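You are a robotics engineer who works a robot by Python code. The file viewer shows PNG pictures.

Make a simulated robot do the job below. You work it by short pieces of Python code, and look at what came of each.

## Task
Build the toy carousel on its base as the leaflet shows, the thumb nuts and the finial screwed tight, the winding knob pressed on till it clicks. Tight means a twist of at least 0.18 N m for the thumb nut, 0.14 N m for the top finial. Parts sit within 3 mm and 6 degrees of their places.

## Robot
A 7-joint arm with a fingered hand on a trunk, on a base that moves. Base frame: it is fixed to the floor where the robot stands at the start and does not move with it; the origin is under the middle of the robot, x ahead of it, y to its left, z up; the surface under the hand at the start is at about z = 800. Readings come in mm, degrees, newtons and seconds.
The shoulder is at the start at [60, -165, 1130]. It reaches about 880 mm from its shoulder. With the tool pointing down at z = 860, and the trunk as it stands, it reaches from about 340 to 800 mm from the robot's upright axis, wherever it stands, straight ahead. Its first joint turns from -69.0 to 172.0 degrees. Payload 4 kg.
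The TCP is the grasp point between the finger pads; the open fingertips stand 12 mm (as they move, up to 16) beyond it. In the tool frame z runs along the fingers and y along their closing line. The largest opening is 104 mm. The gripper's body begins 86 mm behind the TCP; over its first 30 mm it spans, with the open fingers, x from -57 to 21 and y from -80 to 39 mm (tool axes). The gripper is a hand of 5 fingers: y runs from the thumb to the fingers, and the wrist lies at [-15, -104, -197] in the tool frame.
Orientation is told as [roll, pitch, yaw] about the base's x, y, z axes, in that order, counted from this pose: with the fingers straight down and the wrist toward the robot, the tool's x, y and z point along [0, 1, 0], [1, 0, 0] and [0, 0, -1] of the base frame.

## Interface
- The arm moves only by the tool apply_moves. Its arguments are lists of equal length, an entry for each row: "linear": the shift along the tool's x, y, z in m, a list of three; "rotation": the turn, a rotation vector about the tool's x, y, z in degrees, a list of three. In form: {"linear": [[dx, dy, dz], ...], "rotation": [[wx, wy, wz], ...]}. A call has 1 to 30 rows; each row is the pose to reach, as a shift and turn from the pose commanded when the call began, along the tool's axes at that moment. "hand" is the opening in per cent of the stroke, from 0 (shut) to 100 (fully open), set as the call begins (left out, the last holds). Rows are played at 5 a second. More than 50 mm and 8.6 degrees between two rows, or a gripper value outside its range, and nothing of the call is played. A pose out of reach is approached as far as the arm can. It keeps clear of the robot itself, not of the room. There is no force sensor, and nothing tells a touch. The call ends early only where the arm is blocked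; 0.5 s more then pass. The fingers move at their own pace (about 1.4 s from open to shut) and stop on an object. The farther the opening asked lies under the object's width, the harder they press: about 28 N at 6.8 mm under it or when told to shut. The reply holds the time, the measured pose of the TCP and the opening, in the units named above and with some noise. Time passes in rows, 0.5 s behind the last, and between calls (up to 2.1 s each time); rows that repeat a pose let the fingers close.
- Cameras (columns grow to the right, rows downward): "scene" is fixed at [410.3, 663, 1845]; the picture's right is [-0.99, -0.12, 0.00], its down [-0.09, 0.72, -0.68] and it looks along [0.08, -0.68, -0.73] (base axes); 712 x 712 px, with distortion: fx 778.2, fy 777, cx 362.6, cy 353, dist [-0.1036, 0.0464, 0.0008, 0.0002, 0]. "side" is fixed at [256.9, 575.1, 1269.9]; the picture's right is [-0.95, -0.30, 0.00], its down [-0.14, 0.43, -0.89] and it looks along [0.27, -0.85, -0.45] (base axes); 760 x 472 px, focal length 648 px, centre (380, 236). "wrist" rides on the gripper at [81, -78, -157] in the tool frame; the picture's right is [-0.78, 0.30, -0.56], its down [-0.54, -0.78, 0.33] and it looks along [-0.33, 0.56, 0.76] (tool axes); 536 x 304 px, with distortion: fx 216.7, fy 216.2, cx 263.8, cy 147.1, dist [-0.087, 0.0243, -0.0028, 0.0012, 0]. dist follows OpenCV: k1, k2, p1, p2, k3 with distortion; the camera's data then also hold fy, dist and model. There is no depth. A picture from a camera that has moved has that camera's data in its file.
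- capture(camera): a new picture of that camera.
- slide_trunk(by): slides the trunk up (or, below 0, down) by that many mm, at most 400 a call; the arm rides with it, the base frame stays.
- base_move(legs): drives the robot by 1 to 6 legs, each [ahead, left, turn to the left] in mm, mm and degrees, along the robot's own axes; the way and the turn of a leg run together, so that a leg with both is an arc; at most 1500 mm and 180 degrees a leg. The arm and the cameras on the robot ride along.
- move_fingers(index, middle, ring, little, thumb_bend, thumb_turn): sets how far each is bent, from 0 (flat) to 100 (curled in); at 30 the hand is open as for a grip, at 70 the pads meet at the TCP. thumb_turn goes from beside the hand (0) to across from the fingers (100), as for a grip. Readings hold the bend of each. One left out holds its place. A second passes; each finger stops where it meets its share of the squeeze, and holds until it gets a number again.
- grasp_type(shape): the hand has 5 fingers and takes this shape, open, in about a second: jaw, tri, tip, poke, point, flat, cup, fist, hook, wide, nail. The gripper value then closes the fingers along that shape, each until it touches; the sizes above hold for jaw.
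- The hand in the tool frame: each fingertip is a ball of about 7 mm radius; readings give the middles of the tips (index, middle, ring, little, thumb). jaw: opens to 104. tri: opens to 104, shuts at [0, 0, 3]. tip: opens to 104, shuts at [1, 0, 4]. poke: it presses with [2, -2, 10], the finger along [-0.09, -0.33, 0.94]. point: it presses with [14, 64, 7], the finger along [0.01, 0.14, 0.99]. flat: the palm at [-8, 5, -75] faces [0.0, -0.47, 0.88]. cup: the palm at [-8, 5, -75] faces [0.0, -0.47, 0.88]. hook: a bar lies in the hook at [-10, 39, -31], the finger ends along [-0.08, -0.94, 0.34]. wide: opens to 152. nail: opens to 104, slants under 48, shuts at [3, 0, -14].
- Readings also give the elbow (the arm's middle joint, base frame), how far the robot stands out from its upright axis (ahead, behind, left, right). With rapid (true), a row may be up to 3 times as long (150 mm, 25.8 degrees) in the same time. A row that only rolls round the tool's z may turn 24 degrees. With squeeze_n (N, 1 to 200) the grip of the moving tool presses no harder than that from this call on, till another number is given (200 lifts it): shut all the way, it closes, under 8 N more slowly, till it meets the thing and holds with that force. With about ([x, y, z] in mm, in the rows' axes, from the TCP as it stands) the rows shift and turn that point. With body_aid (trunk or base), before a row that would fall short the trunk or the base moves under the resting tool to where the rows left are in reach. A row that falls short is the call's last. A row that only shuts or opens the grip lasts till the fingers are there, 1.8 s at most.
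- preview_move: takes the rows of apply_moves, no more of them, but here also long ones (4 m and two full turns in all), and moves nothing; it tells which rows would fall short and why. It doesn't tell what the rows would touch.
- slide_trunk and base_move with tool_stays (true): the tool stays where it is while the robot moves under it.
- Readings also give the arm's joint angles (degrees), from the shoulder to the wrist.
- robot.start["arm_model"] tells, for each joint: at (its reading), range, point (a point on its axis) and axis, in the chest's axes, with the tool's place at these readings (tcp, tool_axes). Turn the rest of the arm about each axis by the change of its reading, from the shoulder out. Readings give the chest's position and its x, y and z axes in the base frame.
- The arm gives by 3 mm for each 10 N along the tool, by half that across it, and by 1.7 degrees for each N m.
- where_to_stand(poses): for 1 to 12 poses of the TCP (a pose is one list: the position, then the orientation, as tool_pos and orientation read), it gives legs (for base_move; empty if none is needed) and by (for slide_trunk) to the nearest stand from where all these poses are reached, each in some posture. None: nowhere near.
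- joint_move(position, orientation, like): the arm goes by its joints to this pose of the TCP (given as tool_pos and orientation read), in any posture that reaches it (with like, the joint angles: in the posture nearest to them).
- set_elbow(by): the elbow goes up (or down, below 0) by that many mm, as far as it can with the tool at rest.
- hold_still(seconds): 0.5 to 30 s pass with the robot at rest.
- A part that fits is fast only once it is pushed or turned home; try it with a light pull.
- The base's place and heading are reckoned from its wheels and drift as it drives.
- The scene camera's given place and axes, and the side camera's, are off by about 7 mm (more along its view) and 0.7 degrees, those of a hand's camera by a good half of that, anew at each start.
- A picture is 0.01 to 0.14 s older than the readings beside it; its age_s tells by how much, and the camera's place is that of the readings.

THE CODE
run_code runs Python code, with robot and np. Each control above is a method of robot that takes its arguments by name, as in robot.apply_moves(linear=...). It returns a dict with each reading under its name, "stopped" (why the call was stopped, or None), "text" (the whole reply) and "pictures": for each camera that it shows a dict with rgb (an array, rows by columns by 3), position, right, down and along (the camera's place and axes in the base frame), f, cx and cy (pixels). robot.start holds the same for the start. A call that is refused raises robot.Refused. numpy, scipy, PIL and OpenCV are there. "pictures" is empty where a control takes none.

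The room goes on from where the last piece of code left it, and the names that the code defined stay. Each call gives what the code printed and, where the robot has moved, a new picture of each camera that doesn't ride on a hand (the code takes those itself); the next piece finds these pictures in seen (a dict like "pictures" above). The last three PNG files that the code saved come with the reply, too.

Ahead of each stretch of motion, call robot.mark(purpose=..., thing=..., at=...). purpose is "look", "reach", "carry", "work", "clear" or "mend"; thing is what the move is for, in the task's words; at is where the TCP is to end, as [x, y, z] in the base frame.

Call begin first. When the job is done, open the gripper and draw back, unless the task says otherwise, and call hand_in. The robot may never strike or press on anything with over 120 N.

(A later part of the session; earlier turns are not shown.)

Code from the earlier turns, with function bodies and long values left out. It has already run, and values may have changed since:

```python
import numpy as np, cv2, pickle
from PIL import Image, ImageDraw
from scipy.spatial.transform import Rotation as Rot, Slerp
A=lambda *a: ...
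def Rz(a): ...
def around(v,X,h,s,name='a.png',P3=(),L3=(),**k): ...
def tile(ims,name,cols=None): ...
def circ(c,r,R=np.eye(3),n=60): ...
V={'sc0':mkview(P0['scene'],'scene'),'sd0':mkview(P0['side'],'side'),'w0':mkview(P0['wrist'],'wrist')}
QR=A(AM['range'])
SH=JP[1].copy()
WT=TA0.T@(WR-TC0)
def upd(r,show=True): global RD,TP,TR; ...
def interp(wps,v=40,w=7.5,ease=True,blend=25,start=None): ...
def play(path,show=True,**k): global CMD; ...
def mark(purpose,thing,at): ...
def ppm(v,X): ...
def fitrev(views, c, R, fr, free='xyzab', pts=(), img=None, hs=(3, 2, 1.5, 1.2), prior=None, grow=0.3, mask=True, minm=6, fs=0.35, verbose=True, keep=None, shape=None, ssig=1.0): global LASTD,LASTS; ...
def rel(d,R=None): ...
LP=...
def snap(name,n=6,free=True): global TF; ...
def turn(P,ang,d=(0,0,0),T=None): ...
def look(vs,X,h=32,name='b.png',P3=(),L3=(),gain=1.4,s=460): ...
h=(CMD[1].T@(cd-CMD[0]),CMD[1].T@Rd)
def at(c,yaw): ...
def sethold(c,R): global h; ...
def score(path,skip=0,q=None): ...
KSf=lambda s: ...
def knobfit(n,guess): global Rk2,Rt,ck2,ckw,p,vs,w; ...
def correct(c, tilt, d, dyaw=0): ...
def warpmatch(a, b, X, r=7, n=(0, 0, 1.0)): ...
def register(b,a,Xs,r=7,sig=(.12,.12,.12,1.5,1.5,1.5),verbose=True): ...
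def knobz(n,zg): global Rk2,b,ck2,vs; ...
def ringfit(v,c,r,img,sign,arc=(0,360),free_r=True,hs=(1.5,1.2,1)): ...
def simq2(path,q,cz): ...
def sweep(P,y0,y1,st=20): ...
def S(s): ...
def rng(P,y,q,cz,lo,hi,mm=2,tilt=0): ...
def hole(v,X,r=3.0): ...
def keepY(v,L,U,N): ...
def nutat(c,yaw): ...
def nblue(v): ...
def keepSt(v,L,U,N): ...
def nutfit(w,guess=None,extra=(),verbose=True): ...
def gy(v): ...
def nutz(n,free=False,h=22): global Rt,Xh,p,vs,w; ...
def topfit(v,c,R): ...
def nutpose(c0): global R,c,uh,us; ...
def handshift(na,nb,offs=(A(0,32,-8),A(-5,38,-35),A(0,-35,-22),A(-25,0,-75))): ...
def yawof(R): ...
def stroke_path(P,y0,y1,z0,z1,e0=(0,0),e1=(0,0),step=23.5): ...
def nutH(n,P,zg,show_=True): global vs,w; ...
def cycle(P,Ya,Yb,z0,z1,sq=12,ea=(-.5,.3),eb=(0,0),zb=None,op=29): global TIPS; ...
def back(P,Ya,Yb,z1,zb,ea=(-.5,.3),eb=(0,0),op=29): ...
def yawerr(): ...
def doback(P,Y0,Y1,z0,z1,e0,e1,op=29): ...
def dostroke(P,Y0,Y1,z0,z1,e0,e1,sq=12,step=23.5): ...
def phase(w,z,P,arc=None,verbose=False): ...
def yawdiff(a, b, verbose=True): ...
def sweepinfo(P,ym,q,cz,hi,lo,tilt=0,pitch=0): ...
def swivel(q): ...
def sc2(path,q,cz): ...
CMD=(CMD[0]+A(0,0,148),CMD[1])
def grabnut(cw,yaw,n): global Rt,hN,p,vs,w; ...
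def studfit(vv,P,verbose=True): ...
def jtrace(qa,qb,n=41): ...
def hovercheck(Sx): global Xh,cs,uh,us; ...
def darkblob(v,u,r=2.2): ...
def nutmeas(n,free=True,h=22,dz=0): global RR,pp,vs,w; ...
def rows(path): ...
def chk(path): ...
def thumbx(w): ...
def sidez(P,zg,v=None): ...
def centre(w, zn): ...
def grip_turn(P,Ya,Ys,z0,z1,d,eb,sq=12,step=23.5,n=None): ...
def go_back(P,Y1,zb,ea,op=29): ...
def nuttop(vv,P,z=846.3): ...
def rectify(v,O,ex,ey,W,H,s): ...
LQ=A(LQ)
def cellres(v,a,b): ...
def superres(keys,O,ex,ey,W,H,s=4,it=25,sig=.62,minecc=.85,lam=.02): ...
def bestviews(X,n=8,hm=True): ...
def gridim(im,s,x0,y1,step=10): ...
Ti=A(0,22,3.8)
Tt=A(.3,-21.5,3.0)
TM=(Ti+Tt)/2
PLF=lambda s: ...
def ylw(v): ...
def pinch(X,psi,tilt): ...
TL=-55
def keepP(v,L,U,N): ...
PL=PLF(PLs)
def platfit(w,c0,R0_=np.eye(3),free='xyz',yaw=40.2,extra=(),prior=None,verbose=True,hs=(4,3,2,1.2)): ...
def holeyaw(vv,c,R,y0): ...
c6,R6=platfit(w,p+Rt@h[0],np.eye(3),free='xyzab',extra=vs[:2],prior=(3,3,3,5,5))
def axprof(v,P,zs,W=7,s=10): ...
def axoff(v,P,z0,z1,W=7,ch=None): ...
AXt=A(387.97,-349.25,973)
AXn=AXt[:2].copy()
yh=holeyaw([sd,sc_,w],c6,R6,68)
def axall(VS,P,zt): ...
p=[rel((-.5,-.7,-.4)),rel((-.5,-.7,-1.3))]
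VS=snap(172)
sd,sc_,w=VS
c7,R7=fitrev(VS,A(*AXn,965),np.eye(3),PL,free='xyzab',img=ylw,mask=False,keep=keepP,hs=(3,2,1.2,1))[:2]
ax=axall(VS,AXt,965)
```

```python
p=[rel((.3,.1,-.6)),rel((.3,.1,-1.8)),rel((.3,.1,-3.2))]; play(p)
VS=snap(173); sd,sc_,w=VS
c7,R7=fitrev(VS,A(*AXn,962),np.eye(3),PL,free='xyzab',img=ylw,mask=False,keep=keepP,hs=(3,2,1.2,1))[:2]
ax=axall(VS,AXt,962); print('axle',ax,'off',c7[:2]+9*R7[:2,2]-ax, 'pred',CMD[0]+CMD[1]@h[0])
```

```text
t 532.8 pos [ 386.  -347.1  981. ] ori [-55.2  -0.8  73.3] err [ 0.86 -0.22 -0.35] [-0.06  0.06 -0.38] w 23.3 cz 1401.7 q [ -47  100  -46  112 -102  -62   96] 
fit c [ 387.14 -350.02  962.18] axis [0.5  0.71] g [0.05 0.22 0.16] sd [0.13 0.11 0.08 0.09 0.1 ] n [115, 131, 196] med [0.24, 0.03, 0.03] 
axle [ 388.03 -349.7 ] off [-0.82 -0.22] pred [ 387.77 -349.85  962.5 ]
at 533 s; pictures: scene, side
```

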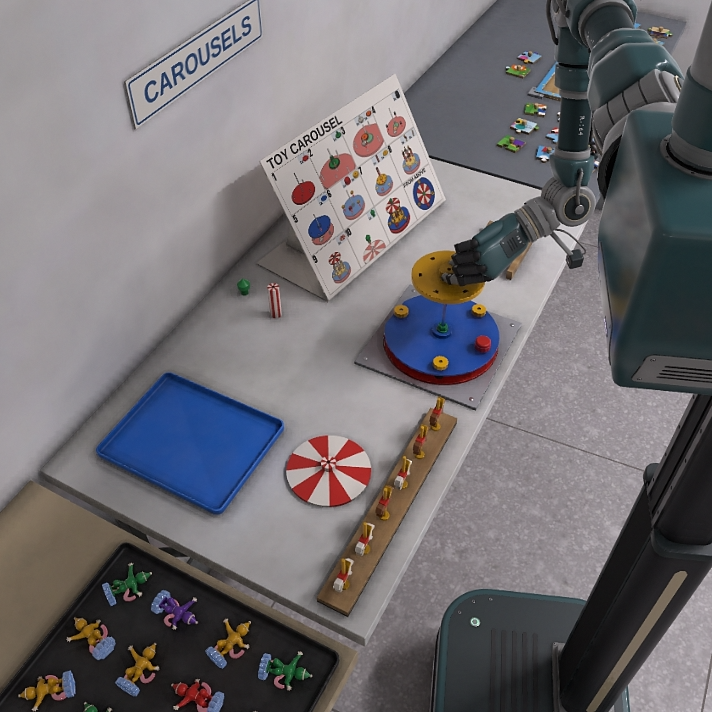

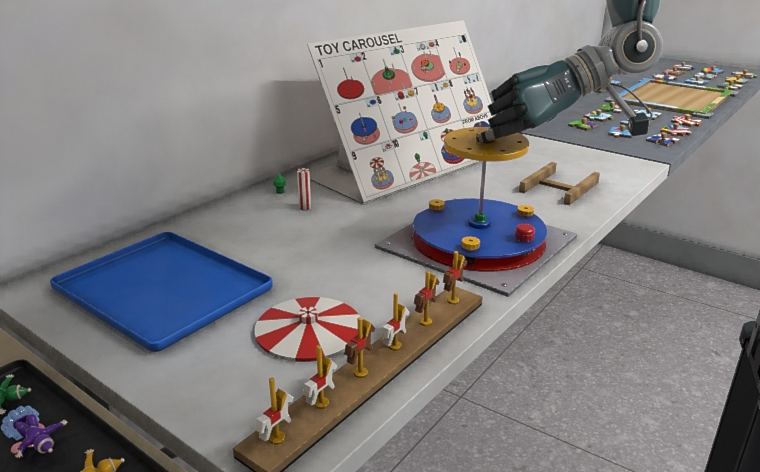

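```python
p=[rel((.5,.15,0)),rel((1.0,.3,0)),rel((1.1,.3,-.3))]; play(p)
VS=snap(174); sd,sc_,w=VS
c7,R7=fitrev(VS,A(*AXn,962),np.eye(3),PL,free='xyzab',img=ylw,mask=False,keep=keepP,hs=(3,2,1.2,1))[:2]
ax=axall(VS,AXt,962); print('axle',ax,'off',c7[:2]+9*R7[:2,2]-ax, 'pred',CMD[0]+CMD[1]@h[0])
```

```text
t 533.5 pos [ 387.9 -348.7  982.1] ori [-55.2  -0.8  73.3] err [ 1.66 -2.12  1.05] [-0.06  0.06 -0.38] w 23.2 cz 1401.7 q [ -47  100  -45  112 -102  -62   96] 
fit c [ 388.05 -350.09  962.13] axis [1.61 0.91] g [0.14 0.17 0.19] sd [0.14 0.11 0.07 0.08 0.1 ] n [111, 132, 199] med [0.21, 0.03, 0.03] 
axle [ 388.01 -349.55] off [ 0.29 -0.4 ] pred [ 388.87 -349.55  962.2 ]
at 534 s; pictures: scene, side
```

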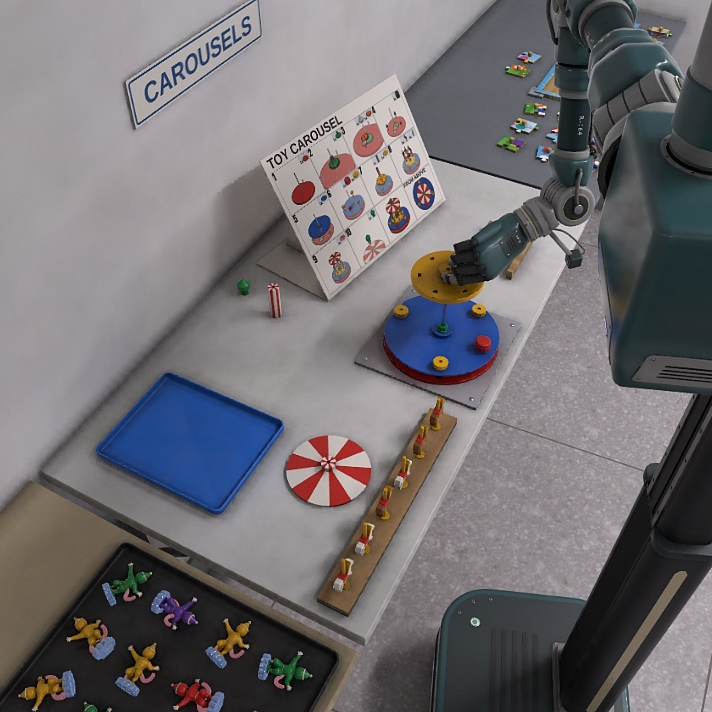

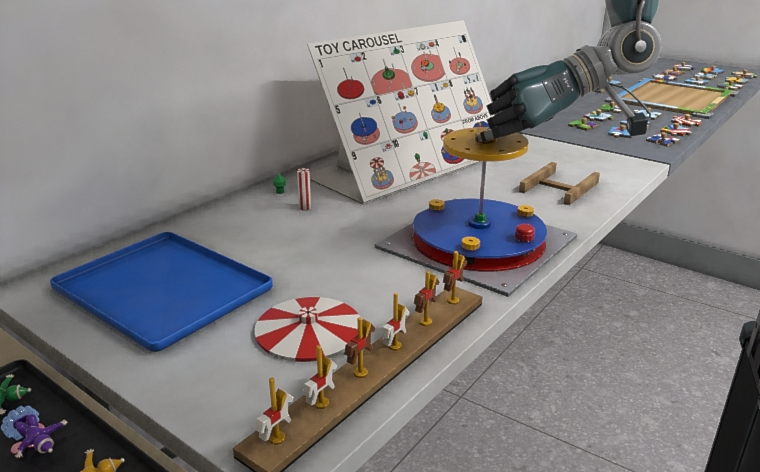

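```python
cc=A(388.0,-349.6,973)
T1=correct(cc,(.8,.3),(-.1,.4,0)); T2=(T1[0]+A(0,.35,-.1),T1[1])
play([T1,T2,T2])
VS=snap(175); sd,sc_,w=VS
c7,R7=fitrev(VS,A(*AXn,962),np.eye(3),PL,free='xyzab',img=ylw,mask=False,keep=keepP,hs=(3,2,1.2,1))[:2]
ax=axall(VS,AXt,962); print('axle',ax,'off',c7[:2]+10.5*R7[:2,2]-ax, 'pred',CMD[0]+CMD[1]@h[0])
```

```text
t 534.2 pos [ 387.  -347.1  981.6] ori [-55.9  -1.2  73.7] err [ 0.97 -1.22  0.66] [-0.17  0.08  0.  ] w 22.4 cz 1402.0 q [ -47   99  -45  111 -103  -62   96] 
fit c [ 388.14 -349.19  961.85] axis [0.33 1.17] g [0.02 0.15 0.28] sd [0.13 0.1  0.07 0.08 0.1 ] n [113, 131, 205] med [0.22, 0.05, 0.05] 
axle [ 387.96 -349.2 ] off [0.24 0.22] pred [ 388.92 -348.74  962.11]
at 534 s; pictures: scene, side
```

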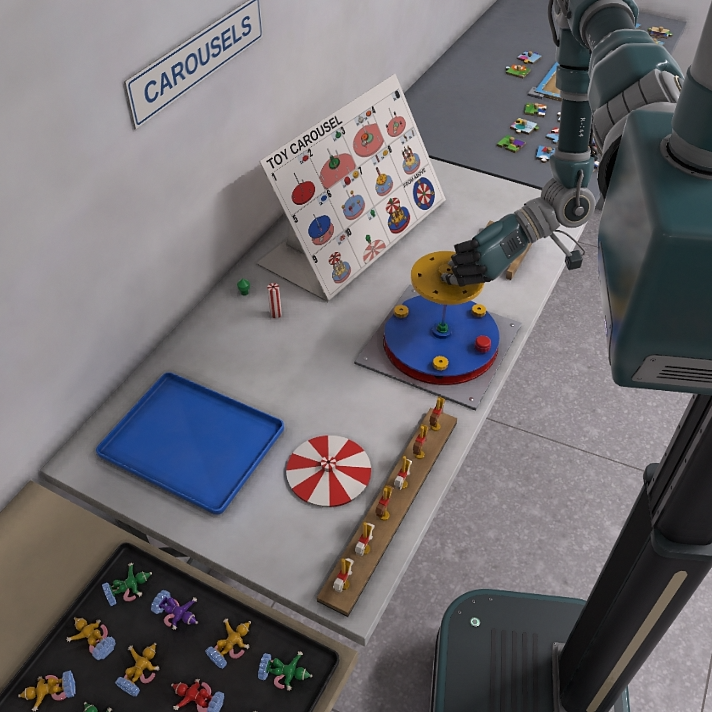

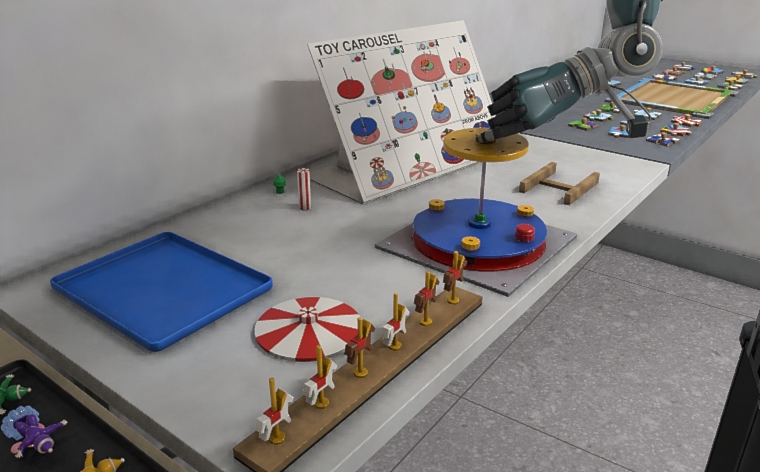

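```python
play([rel((-.1,-.1,-.8)),rel((-.1,-.1,-1.6))])
def pm(idx,z):
    global VS,sd,sc_,w,c7,R7,ax
    VS=snap(idx); sd,sc_,w=VS
    c7,R7=fitrev(VS,A(*AXn,z),np.eye(3),PL,free='xyzab',img=ylw,mask=False,keep=keepP,hs=(4,3,2,1.2,1))[:2]
    try:
        ax=axall(VS,AXt,z); print('axle',ax,'off',c7[:2]+10.5*R7[:2,2]-ax)
    except Exception as e: print(e)
    print('pred',CMD[0]+CMD[1]@h[0])
pm(176,961)
```

```text
t 534.9 pos [ 386.4 -347.2  979.3] ori [-55.9  -1.2  73.7] err [ 0.47 -1.22 -0.04] [-0.17  0.08  0.  ] w 22.6 cz 1402.0 q [ -47   99  -45  111 -103  -62   96] 
fit c [ 387.39 -349.52  960.05] axis [0.29 1.45] g [-0.19  0.08  0.22] sd [0.13 0.09 0.06 0.07 0.09] n [117, 131, 209] med [0.2, 0.04, 0.03] 
axle [ 387.97 -349.27] off [-0.53  0.02]
pred [ 388.82 -348.84  960.51]
at 535 s; pictures: scene, side
```

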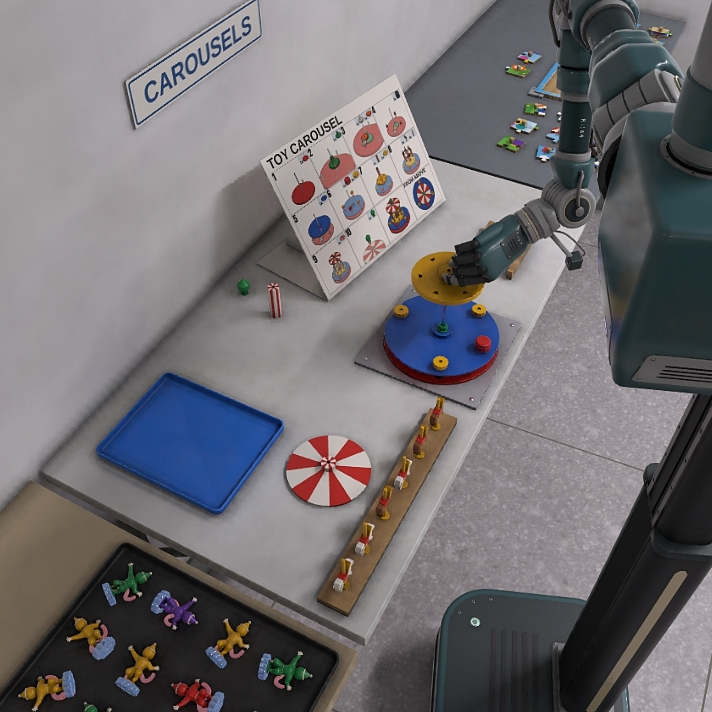

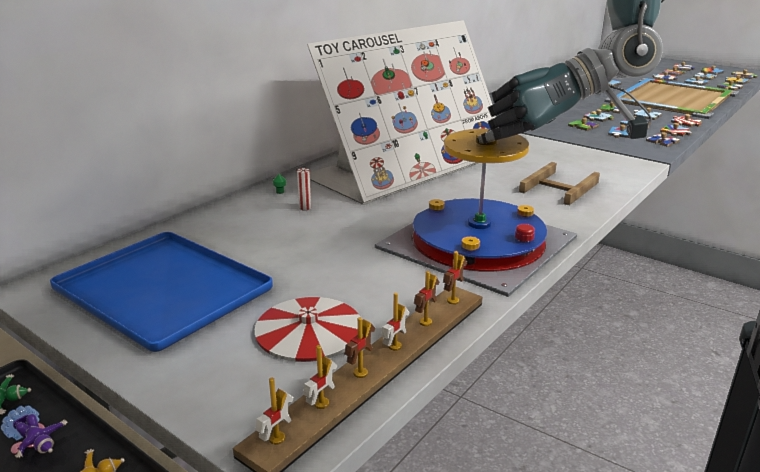

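```python
cc=A(388.0,-349.4,972)
T1=correct(cc,(.2,1.2),(.3,0,-2.5)); T2=(T1[0]+A(0,0,-18),T1[1])
p=interp([T1,T2],v=4,w=1); chk(p); play(p)
pm(177,940)
look(VS,A(*AXn,965),h=70,s=560)
```

```text
t 536.8 pos [ 385.3 -345.7  957.7] ori [-55.9  -2.3  73.7] err [-0.9   0.43 -1.21] [-0.31 -0.03  0.  ] w 20.8 cz 1402.0 q [ -46   93  -43  107 -107  -58   99] 
fit c [ 387.88 -348.81  938.1 ] axis [-0.36 -0.17] g [0.07 0.14 0.29] sd [0.14 0.09 0.06 0.07 0.1 ] n [110, 121, 223] med [0.04, 0.21, 0.05] 
axle [ 388.32 -349.25] off [-0.51  0.41]
pred [ 389.16 -348.6   940.03]
at 537 s; pictures: scene, side, b.png
```

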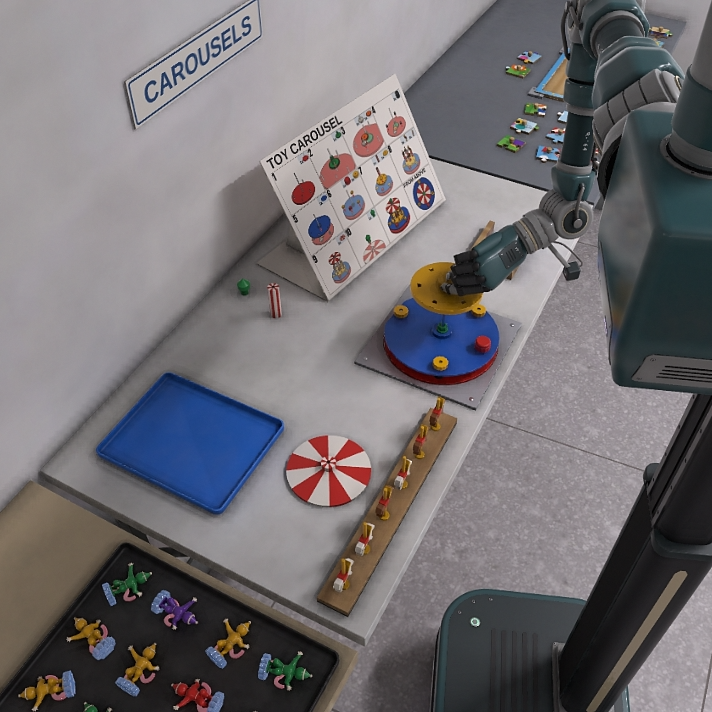

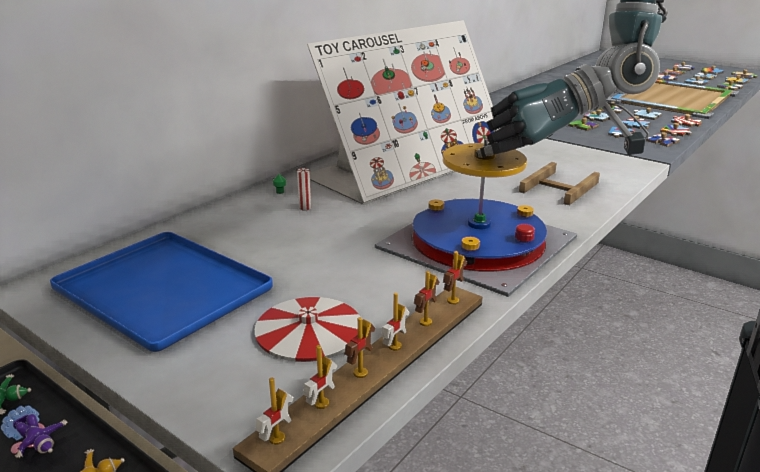

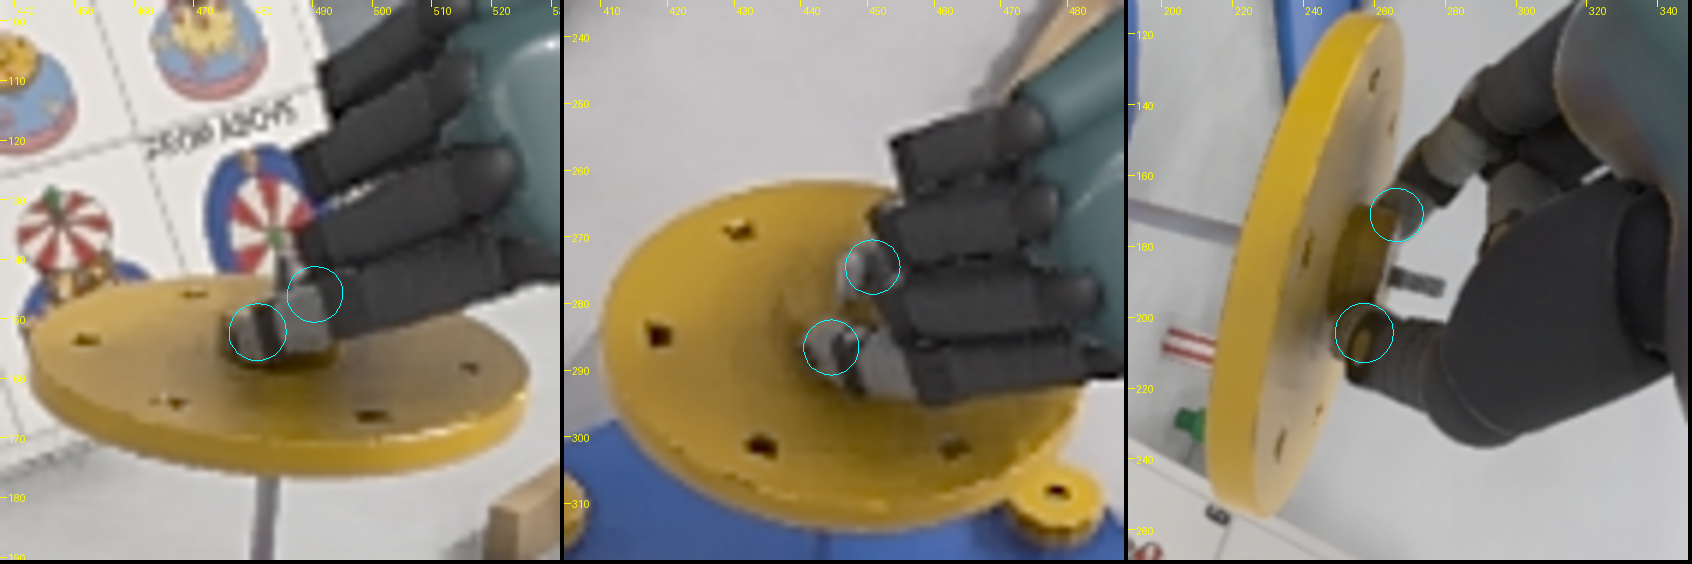

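```python
for i in (170,171,173,175,176,177):
    v=V['w%d'%i]; print(i,np.round(v['tips'][[0,4]],1).tolist())
T=w['T']; 
for k in range(5):
    X=T[0]+T[1]@w['tips'][k]; print(k,np.round(X-c7,1),np.round(np.hypot(*(X-c7)[:2]),1))
print(RD['bend'],PL)
```

```text
170 [[0.0, 16.9, 4.7], [0.3, -21.7, 2.5]]
171 [[0.0, 16.9, 4.7], [0.3, -21.7, 2.5]]
173 [[-0.3, 16.0, 4.1], [-1.2, -20.0, 2.6]]
175 [[0.3, 14.4, 3.2], [-1.0, -19.5, 1.7]]
176 [[0.3, 14.4, 3.2], [-1.0, -19.5, 1.7]]
177 [[0.7, 13.7, 2.5], [-1.0, -19.5, 1.7]]
0 [ 3.5 15.8 19.1] 16.2
1 [-45.5  10.9  61.1] 46.8
2 [-42.8   7.2  78.7] 43.4
3 [-40.1   5.4  89.7] 40.5
4 [ -5.5 -16.2  19.6] 17.1
[65.0, 100.0, 100.0, 100.0, 62.0, 100.0] [(62.25, 0, 62.25, 9.05), (16, 9.05, 16, 21.1)]
at 537 s; pictures: none, as the robot has not moved
```

```python
yh=holeyaw([sd,sc_,w],c7,R7,68); print(yh)
q0=A(RD['joint angles']); cz=RD['chest position'][2]
def marg(r):
    Q=A([x[0] for x in r]); return np.round(np.minimum(Q-QR[:,0],QR[:,1]-Q).min(0)).astype(int), round(max(x[1] for x in r),2), np.round(Q[-1]).astype(int)
for dtr in (0,-45,-86):
    dn=[(CMD[0]+A(0,0,dtr+(-86-dtr)*k/6),CMD[1]) for k in range(1,7)]
    for ang in (35,-35):
        p=dn+[turn(AXn,a,T=dn[-1]) for a in np.linspace(0,ang,8)[1:]]
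        print(dtr,ang,marg(simq2(p,q0,cz+dtr)))
```

```text
holes [ 0.6 -1.6 -0.8 -0.8 -0.3 -0.3 -3.5  0.6]
67.43967641805996
0 35 (array([21, 58, 64, 40,  3, 51, 41]), np.float64(0.05), array([   7,   76,  -83,   71, -161,  -64,  130]))
0 -35 (array([ 21,  58, 106,  40,  38,  59,  62]), np.float64(0.0), array([-45,  58, -26, 103, -83, -47,  74]))
-45 35 (array([20, 56, 71, 39,  3, 53, 40]), np.float64(0.01), array([   1,   84,  -76,   81, -161,  -62,  131]))
-45 -35 (array([ 20,  56, 105,  32,  48,  57,  68]), np.float64(0.0), array([-45,  71, -33, 112, -74, -58,  72]))
-86 35 (array([ 20,  53, 105,  38,   6,  54,  42]), np.float64(0.03), array([ -44,   91,  -32,   88, -158,  -61,  130]))
-86 -35 (array([ 20,  54, 104,  24,  56,  49,  72]), np.float64(0.03), array([-43,  82, -40, 120, -69, -66,  74]))
at 537 s; pictures: none, as the robot has not moved
```

```python
ims=[]
for v in VS[:2]:
    zs=np.arange(1050,950,-1/6); im,xs,e=axprof(v,AXt,zs,W=35,s=6)
    I=Image.fromarray(np.clip(im*1.5,0,255).astype(np.uint8)); D=ImageDraw.Draw(I)
    for x in (-3,3): 
        for y in range(0,I.height,12): D.line([(x+35)*6,y,(x+35)*6,y+4],fill=(255,0,0))
    for z in range(1040,950,-10): D.text((2,(1050-z)*6),str(z),fill=(255,0,0))
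    ims.append(I)
tile(ims,'a.png')
```

```text
at 537 s; pictures: a.png
```

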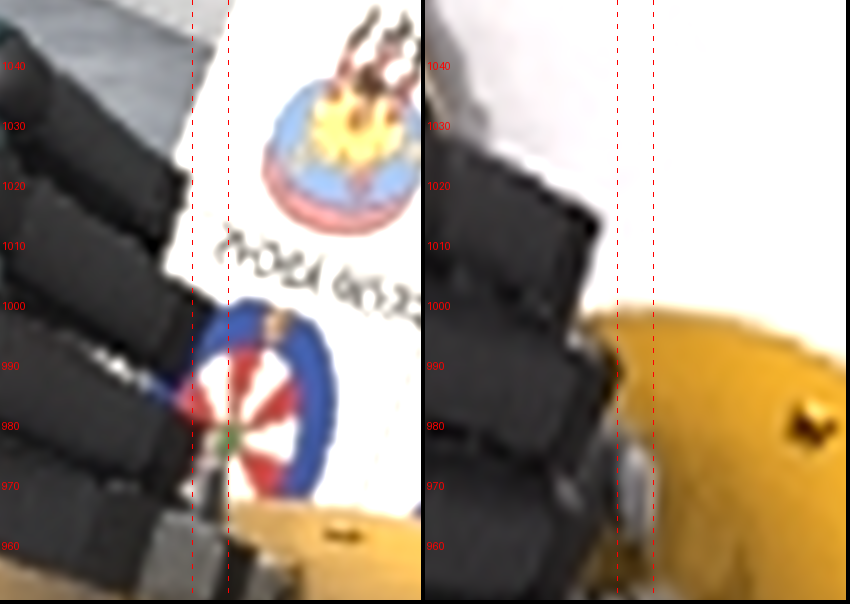

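```python
cz0=RD['chest position'][2]
r=robot.slide_trunk(by=-85.5); print(r['stopped'],r['text'][:200])
dz=r['chest position'][2]-cz0; print(dz)
CMD=(CMD[0]+A(0,0,dz),CMD[1]); upd(r)
VS=snap(178); sd,sc_,w=VS
c7,R7=fitrev(VS,A(*AXn,852.5),np.eye(3),PL,free='xyzab',img=ylw,mask=False,keep=keepP,hs=(4,3,2,1.2,1))[:2]
print('pred',CMD[0]+CMD[1]@h[0], np.round(w['tips'][[0,4]],1).tolist())
look(VS,A(*AXn,875),h=85,s=560)
```

```text
None t: 538.4
tool_pos: [386.1, -345.8, 873.5]
orientation: [-55.9, -2.3, 73.7]
grip_width: 20.5
shape: tip
bend: [65.0, 100.0, 100.0, 100.0, 62.0, 100.0]
fingertips: [[0.7, 13.7, 2.5], [-9.0, -3.0, -59.3]
-86.70000000000005
t 538.4 pos [ 386.1 -345.8  873.5] ori [-55.9  -2.3  73.7] err [-0.1   0.33  1.29] [-0.31 -0.03  0.  ] w 20.5 cz 1315.3 q [ -47   93  -42  107 -107  -59   99] 
fit c [ 388.1  -348.59  852.28] axis [-0.66 -0.41] g [0.13 0.13 0.5 ] sd [0.16 0.1  0.07 0.08 0.1 ] n [113, 116, 207] med [0.24, 0.04, 0.21] 
pred [ 389.16 -348.6   853.33] [[0.7, 13.7, 2.5], [0.0, -19.2, 2.9]]
at 538 s; pictures: scene, side, b.png
```

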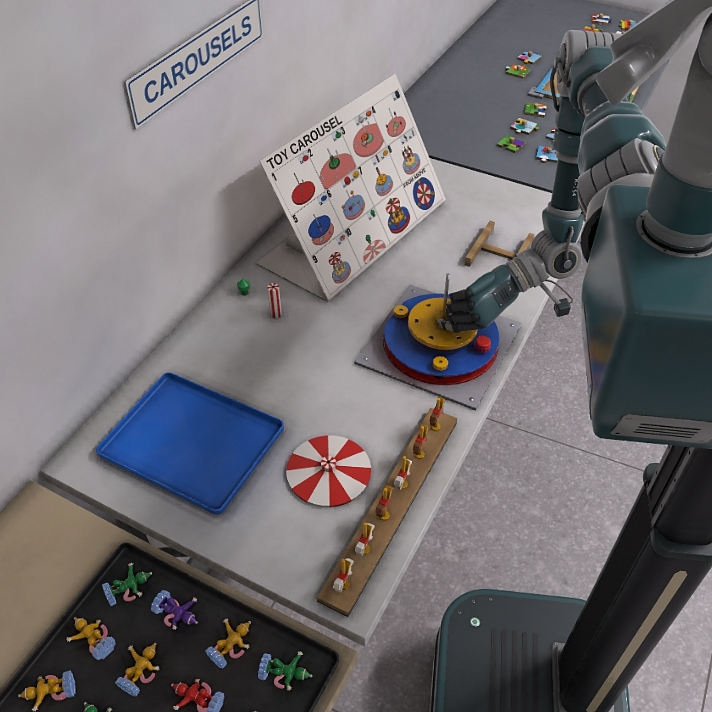

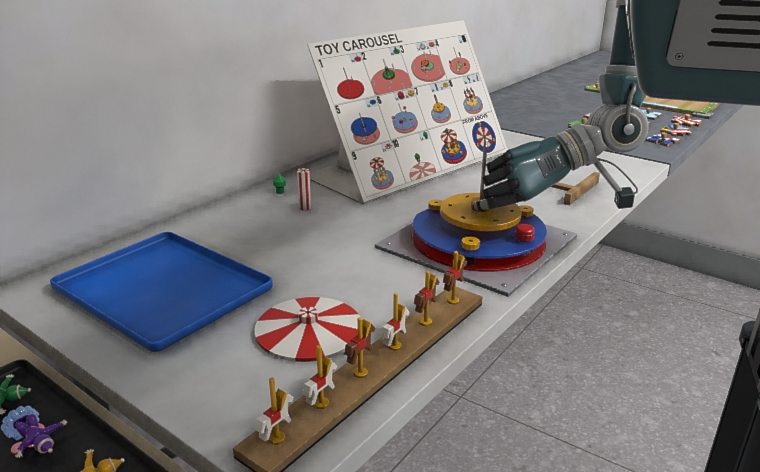

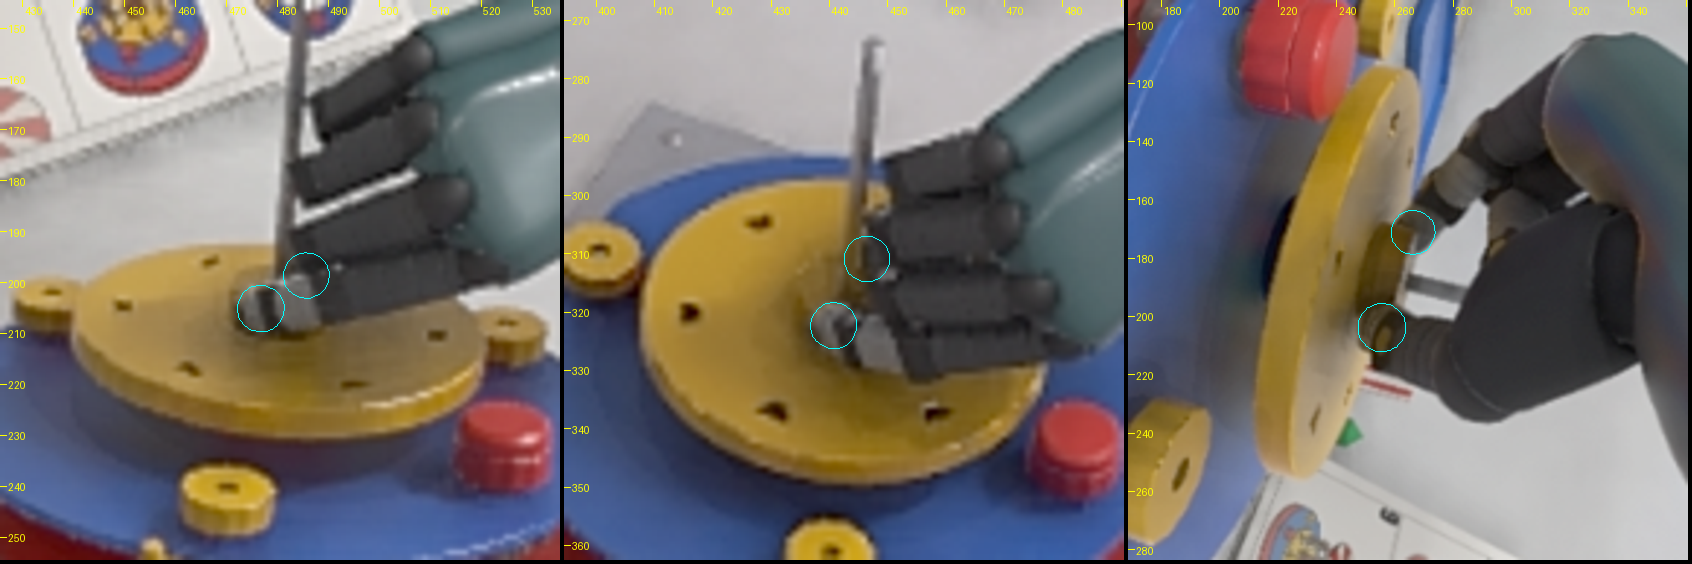

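```python
print(holeyaw(VS,c7,R7,67.5))
play([rel((0,-.2,-2)),rel((0,-.3,-4))])
def pm(idx,z,y0=None):
    global VS,sd,sc_,w,c7,R7,yh
    VS=snap(idx); sd,sc_,w=VS
    c7,R7=fitrev(VS,A(*AXn,z),np.eye(3),PL,free='xyzab',img=ylw,mask=False,keep=keepP,hs=(4,3,2,1.2,1))[:2]
    if y0 is not None: yh=holeyaw(VS,c7,R7,y0); print('yaw',round(yh,1))
    print('pred',CMD[0]+CMD[1]@h[0], np.round(w['tips'][[0,4]],1).tolist())
pm(179,849,67.5)
```

```text
holes [-0.6 -1.  -0.9 -0.2 -0.6 -0.6 -2.8  2.2]
66.88938401167056
t 539.0 pos [ 386.3 -347.   870.5] ori [-56.   -2.5  73.7] err [ 0.1  -0.57  2.29] [-0.15 -0.18 -0.  ] w 20.5 cz 1314.8 q [ -46   92  -42  106 -108  -58   99] 
fit c [ 388.37 -349.45  850.08] axis [-0.65 -0.09] g [ 0.07  0.14 -0.07] sd [0.16 0.1  0.07 0.09 0.1 ] n [113, 116, 186] med [0.21, 0.04, 0.08] 
  holes [ 0.4 -0.5 -0.5  0.1 -0.4  0.4  1.2  0.7]
yaw 67.8
pred [ 389.16 -348.9   849.33] [[0.7, 13.7, 2.5], [-1.2, -18.9, 1.0]]
at 539 s; pictures: scene, side
```

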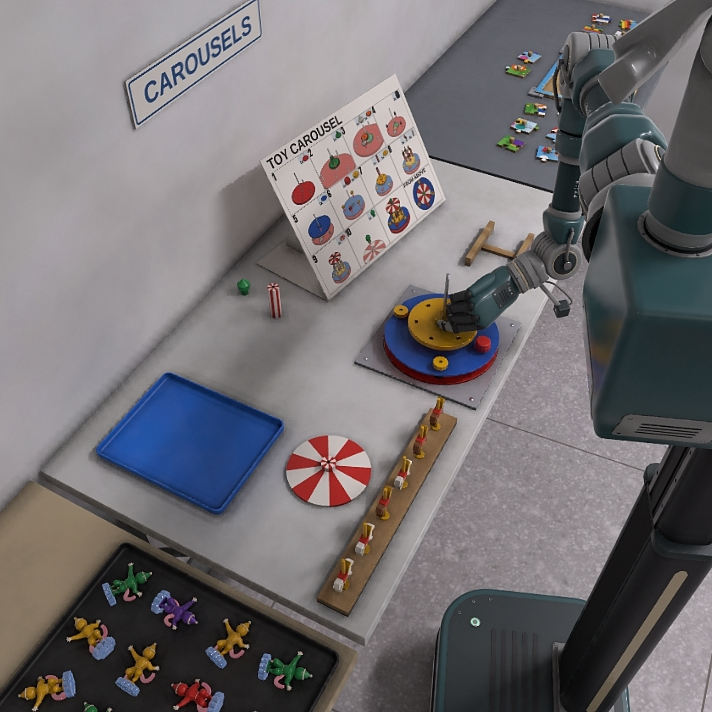

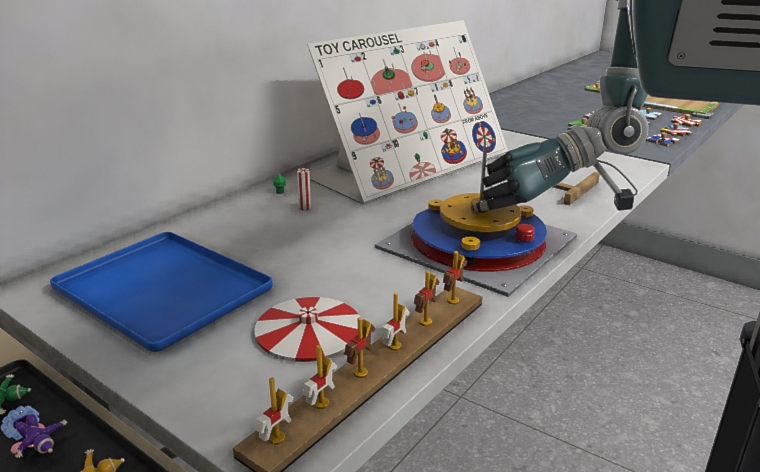

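```python
mark('work','platform',turn(AXn,-30)[0])
P=A(388.6,-349.0)
p=[turn(P,a,(0,0,dz)) for a,dz in ((-2,1.3),(-7,1.6),(-13,1.6),(-19,1.3),(-23.5,.8),(-27,.4),(-29,.1),(-30.5,0))]
print(score(p)); chk(p); play(p)
pm(180,849,37.5)
look(VS,A(*AXn,865),h=85,s=560)
```

```text
{'e': 0.01, 'm': 19.7, 'M': array([ 20,  55, 105,  26,  58,  51,  73]), 'ax': -9, 'horse': 125, 'leaf': 231, 'dq': 7, 'fa': 193, 'n': 8, 'q': array([-44,  83, -40, 118, -74, -64,  77]), 'ez': 1302}
t 541.1 pos [ 386.4 -345.8  869.7] ori [-55.4  -2.7  43.2] err [-1.44 -0.23  1.49] [0.35 0.18 0.03] w 18.7 cz 1314.6 q [-44  83 -41 118 -74 -64  77] 
fit c [ 388.6  -348.74  846.83] axis [-1.32  0.06] g [0.08 0.12 0.1 ] sd [0.14 0.11 0.08 0.08 0.11] n [112, 109, 183] med [0.2, 0.03, 0.03] 
  holes [-4.5 -5.8 -3.7 -5.  -4.  -4.2 -5.5 -3.1]
yaw 33.1
pred [ 389.13 -349.2   849.33] [[1.1, 13.8, 3.9], [0.8, -18.6, 3.8]]
at 541 s; pictures: scene, side, b.png
```

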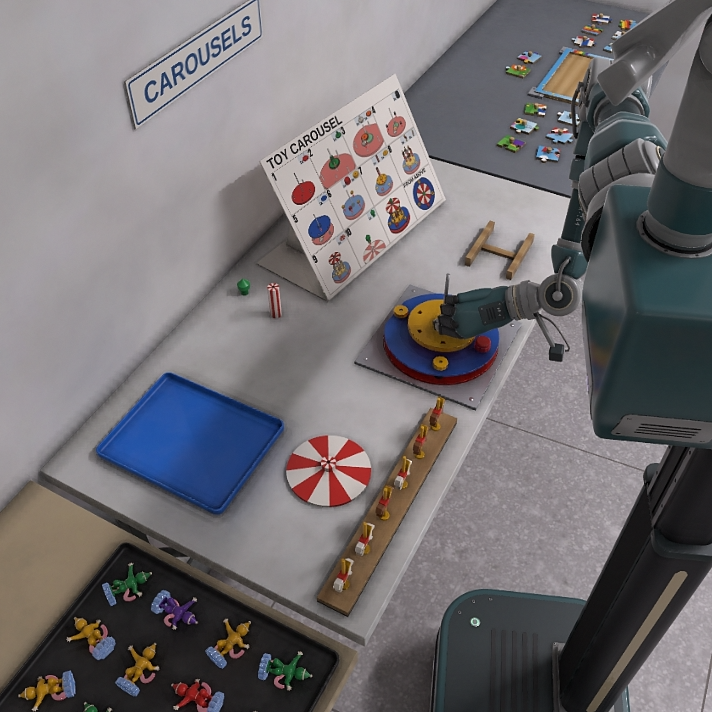

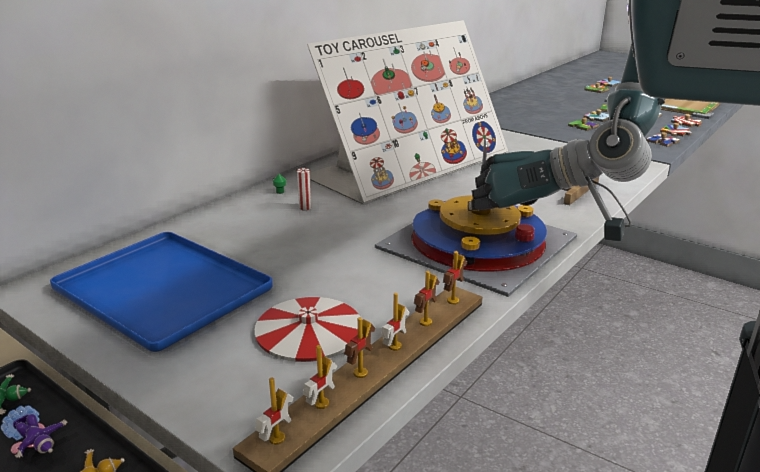

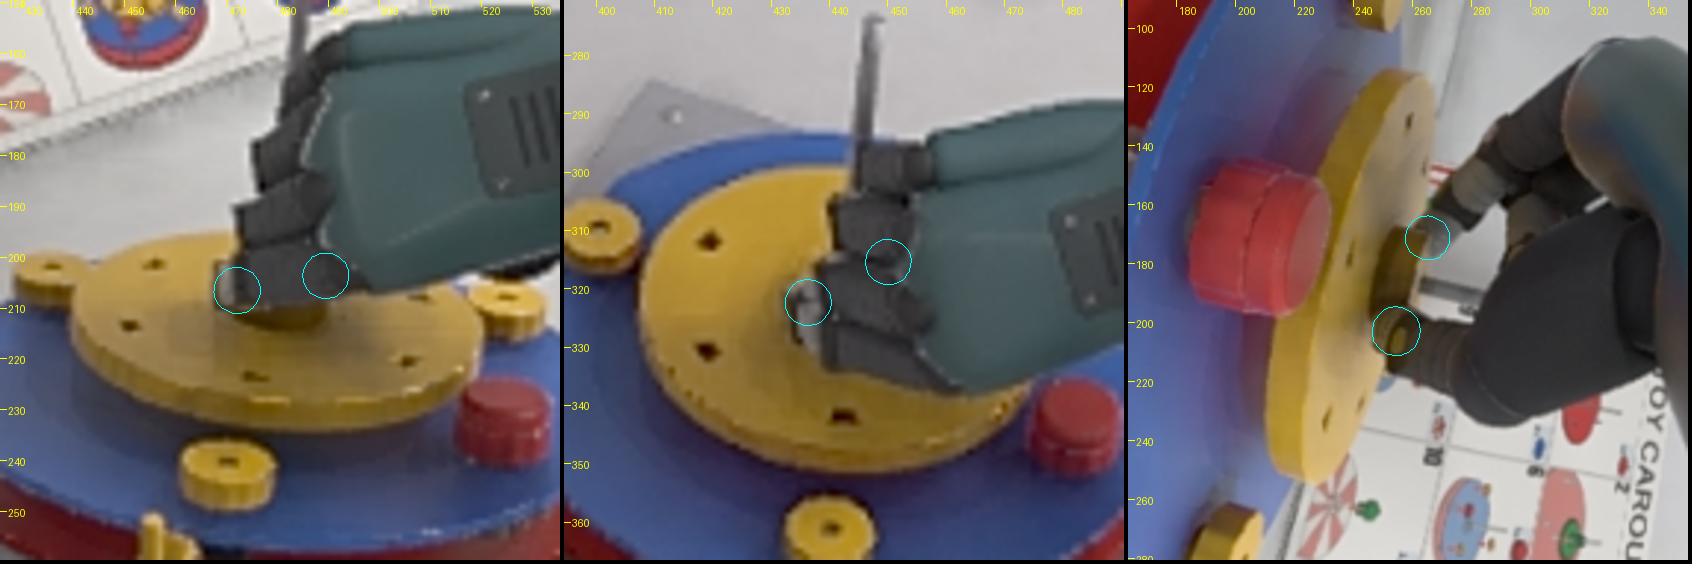

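```python
T1=correct(A(388.4,-349,865),(-.9,0),(0,0,-2.3))
play([T1,(T1[0]+A(0,0,-2.4),T1[1]),(T1[0]+A(0,0,-4.7),T1[1])])
pm(181,841,33)
look(VS,A(*AXn,860),h=85,s=560)
```

```text
t 542.0 pos [ 386.6 -345.3  863.6] ori [-55.2  -2.4  43.1] err [-1.29  0.27  2.38] [ 0.29 -0.36 -0.07] w 18.4 cz 1315.8 q [-44  82 -41 118 -74 -63  77] 
fit c [ 388.96 -349.56  841.62] axis [-0.07  0.25] g [-0.05  0.04  0.09] sd [0.15 0.13 0.08 0.09 0.11] n [98, 109, 173] med [0.2, 0.18, 0.05] 
  holes [1.7 2.5 1.3 0.5 3. ]
yaw 34.7
pred [ 388.89 -349.2   842.32] [[1.1, 13.8, 3.9], [0.0, -18.2, 3.6]]
at 542 s; pictures: scene, side, b.png
```

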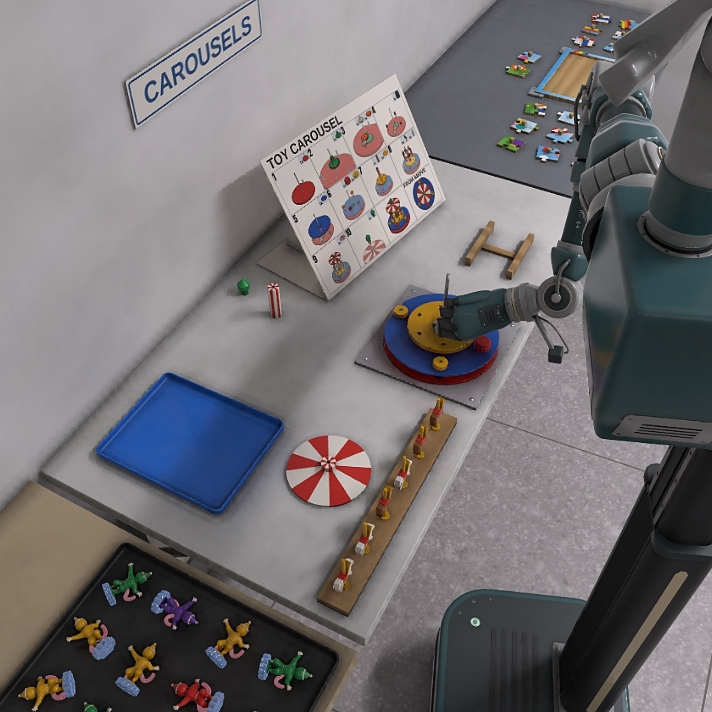

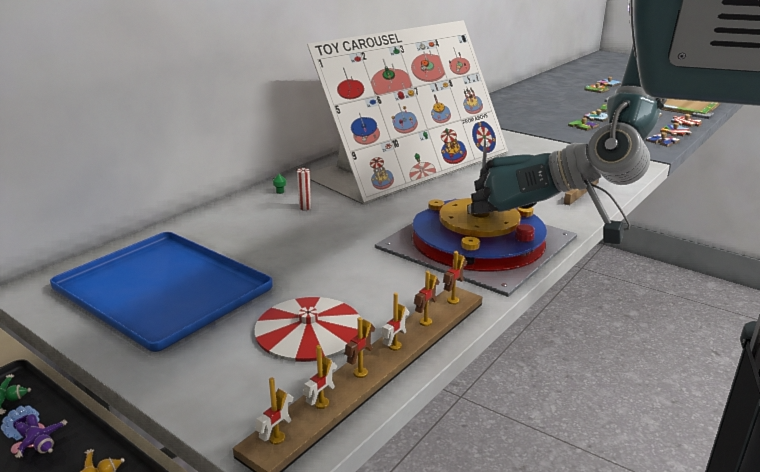

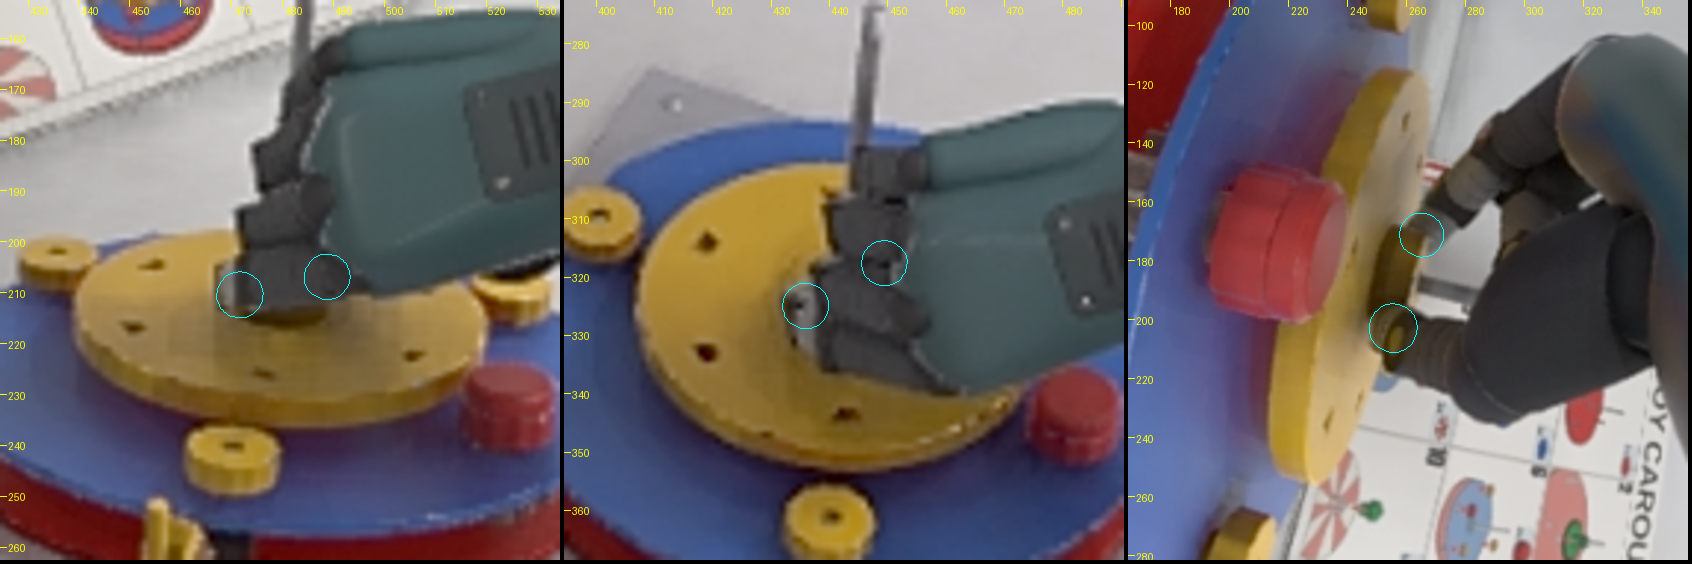

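```python
print([k for k in V if k.startswith('w') and k[1:].isdigit() and int(k[1:])>=160])
CO=A(706.9,-389.1,837)
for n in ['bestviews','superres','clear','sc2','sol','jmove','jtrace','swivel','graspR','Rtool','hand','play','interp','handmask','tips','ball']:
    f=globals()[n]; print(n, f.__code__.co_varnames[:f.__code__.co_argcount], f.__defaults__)
print(Ti,Tt,TM,TL,WT,SH)
ims=[]
for k in ('sd181','sc181','w170','w177'):
    v=V[k]; hh=int(50*ppm(v,CO))+1; ims.append(around(v,CO,hh,440/(2*hh),ret=True,gain=1.2,L3=[circ(A(706.9,-389.1,872.3),9),circ(A(706.9,-389.1,802.3),9)]))
tile(ims,'a.png')
print(np.round(LP.min(0)),np.round(LP.max(0)),LQ)
```

```text
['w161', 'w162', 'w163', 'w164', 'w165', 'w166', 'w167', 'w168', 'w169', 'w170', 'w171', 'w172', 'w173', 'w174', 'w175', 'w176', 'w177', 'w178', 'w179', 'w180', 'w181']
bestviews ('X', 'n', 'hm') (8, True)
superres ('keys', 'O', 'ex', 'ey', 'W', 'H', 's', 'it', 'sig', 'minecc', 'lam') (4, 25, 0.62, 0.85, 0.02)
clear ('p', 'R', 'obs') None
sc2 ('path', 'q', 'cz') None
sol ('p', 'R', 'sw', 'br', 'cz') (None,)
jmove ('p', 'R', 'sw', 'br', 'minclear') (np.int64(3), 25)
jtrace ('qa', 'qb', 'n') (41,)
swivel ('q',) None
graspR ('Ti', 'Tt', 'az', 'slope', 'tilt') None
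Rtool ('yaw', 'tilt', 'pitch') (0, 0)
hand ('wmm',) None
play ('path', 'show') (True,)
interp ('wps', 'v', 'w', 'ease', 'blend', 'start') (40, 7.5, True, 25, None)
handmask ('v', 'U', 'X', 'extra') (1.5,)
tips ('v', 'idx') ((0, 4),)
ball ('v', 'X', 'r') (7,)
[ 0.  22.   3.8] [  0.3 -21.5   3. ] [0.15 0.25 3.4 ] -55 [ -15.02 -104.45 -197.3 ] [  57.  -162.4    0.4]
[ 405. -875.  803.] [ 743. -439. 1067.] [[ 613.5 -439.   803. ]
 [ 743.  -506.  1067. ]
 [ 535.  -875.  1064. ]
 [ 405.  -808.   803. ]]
at 542 s; pictures: a.png
```

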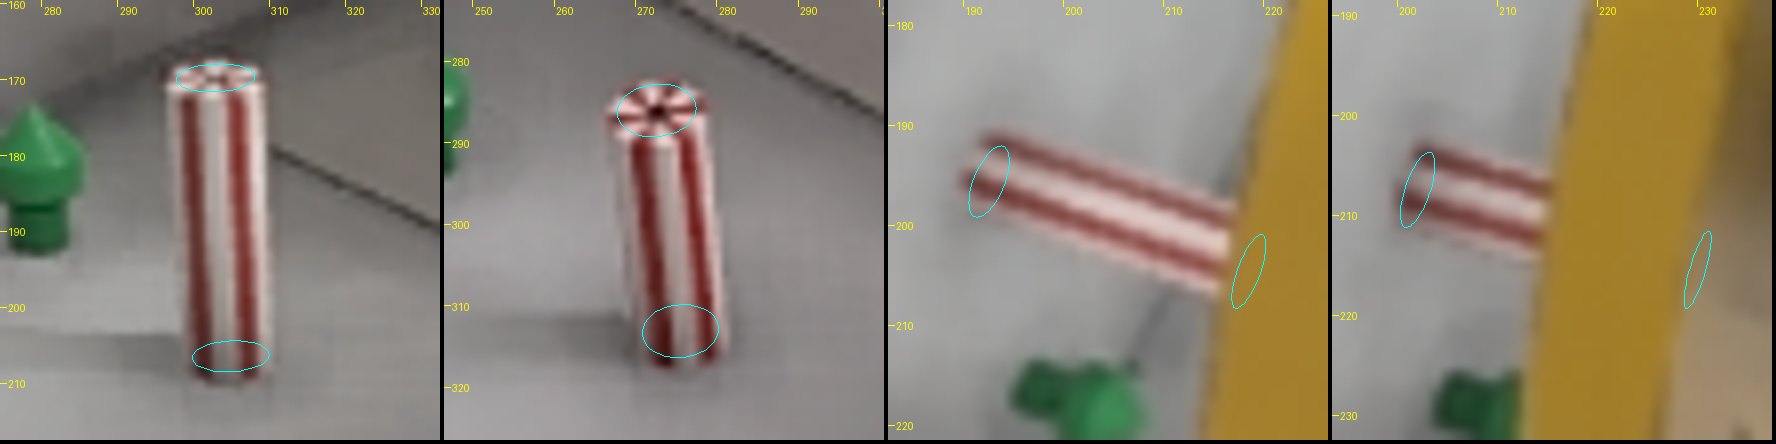

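```python
bv=bestviews(A(707,-386,840),12); print(bv)
ks=[b if isinstance(b,str) else b[-1] for b in bv]
try:
    ims=[]
    for k in ks[:8]:
        v=V[k]; hh=int(50*ppm(v,CO))+1; ims.append(around(v,CO,hh,440/(2*hh),ret=True,gain=1.2,L3=[circ(A(707,-386,874),11),circ(A(707,-386,801),11)]))
    tile(ims,'a.png',4)
except Exception as e: print(e)
```

```text
[(0.85, 'w166', 6, 134), (0.53, 'w159', 20, 151), (0.5, 'w11', 32, 176), (0.49, 'w39', 14, 175), (0.48, 'w75', 1, -176), (0.43, 'w6', 45, 165)]
134
at 542 s; pictures: none, as the robot has not moved
```

```python
ks=['w166','w159','w11','w39','w6','w165','sd181','sc181']
ims=[]
for k in ks:
    v=V[k]; hh=int(50*ppm(v,CO))+1; ims.append(around(v,CO,hh,440/(2*hh),ret=True,gain=1.2,L3=[circ(A(707,-386,874),11),circ(A(707,-386,801),11)]))
tile(ims,'a.png',4)
```

```text
at 542 s; pictures: a.png
```

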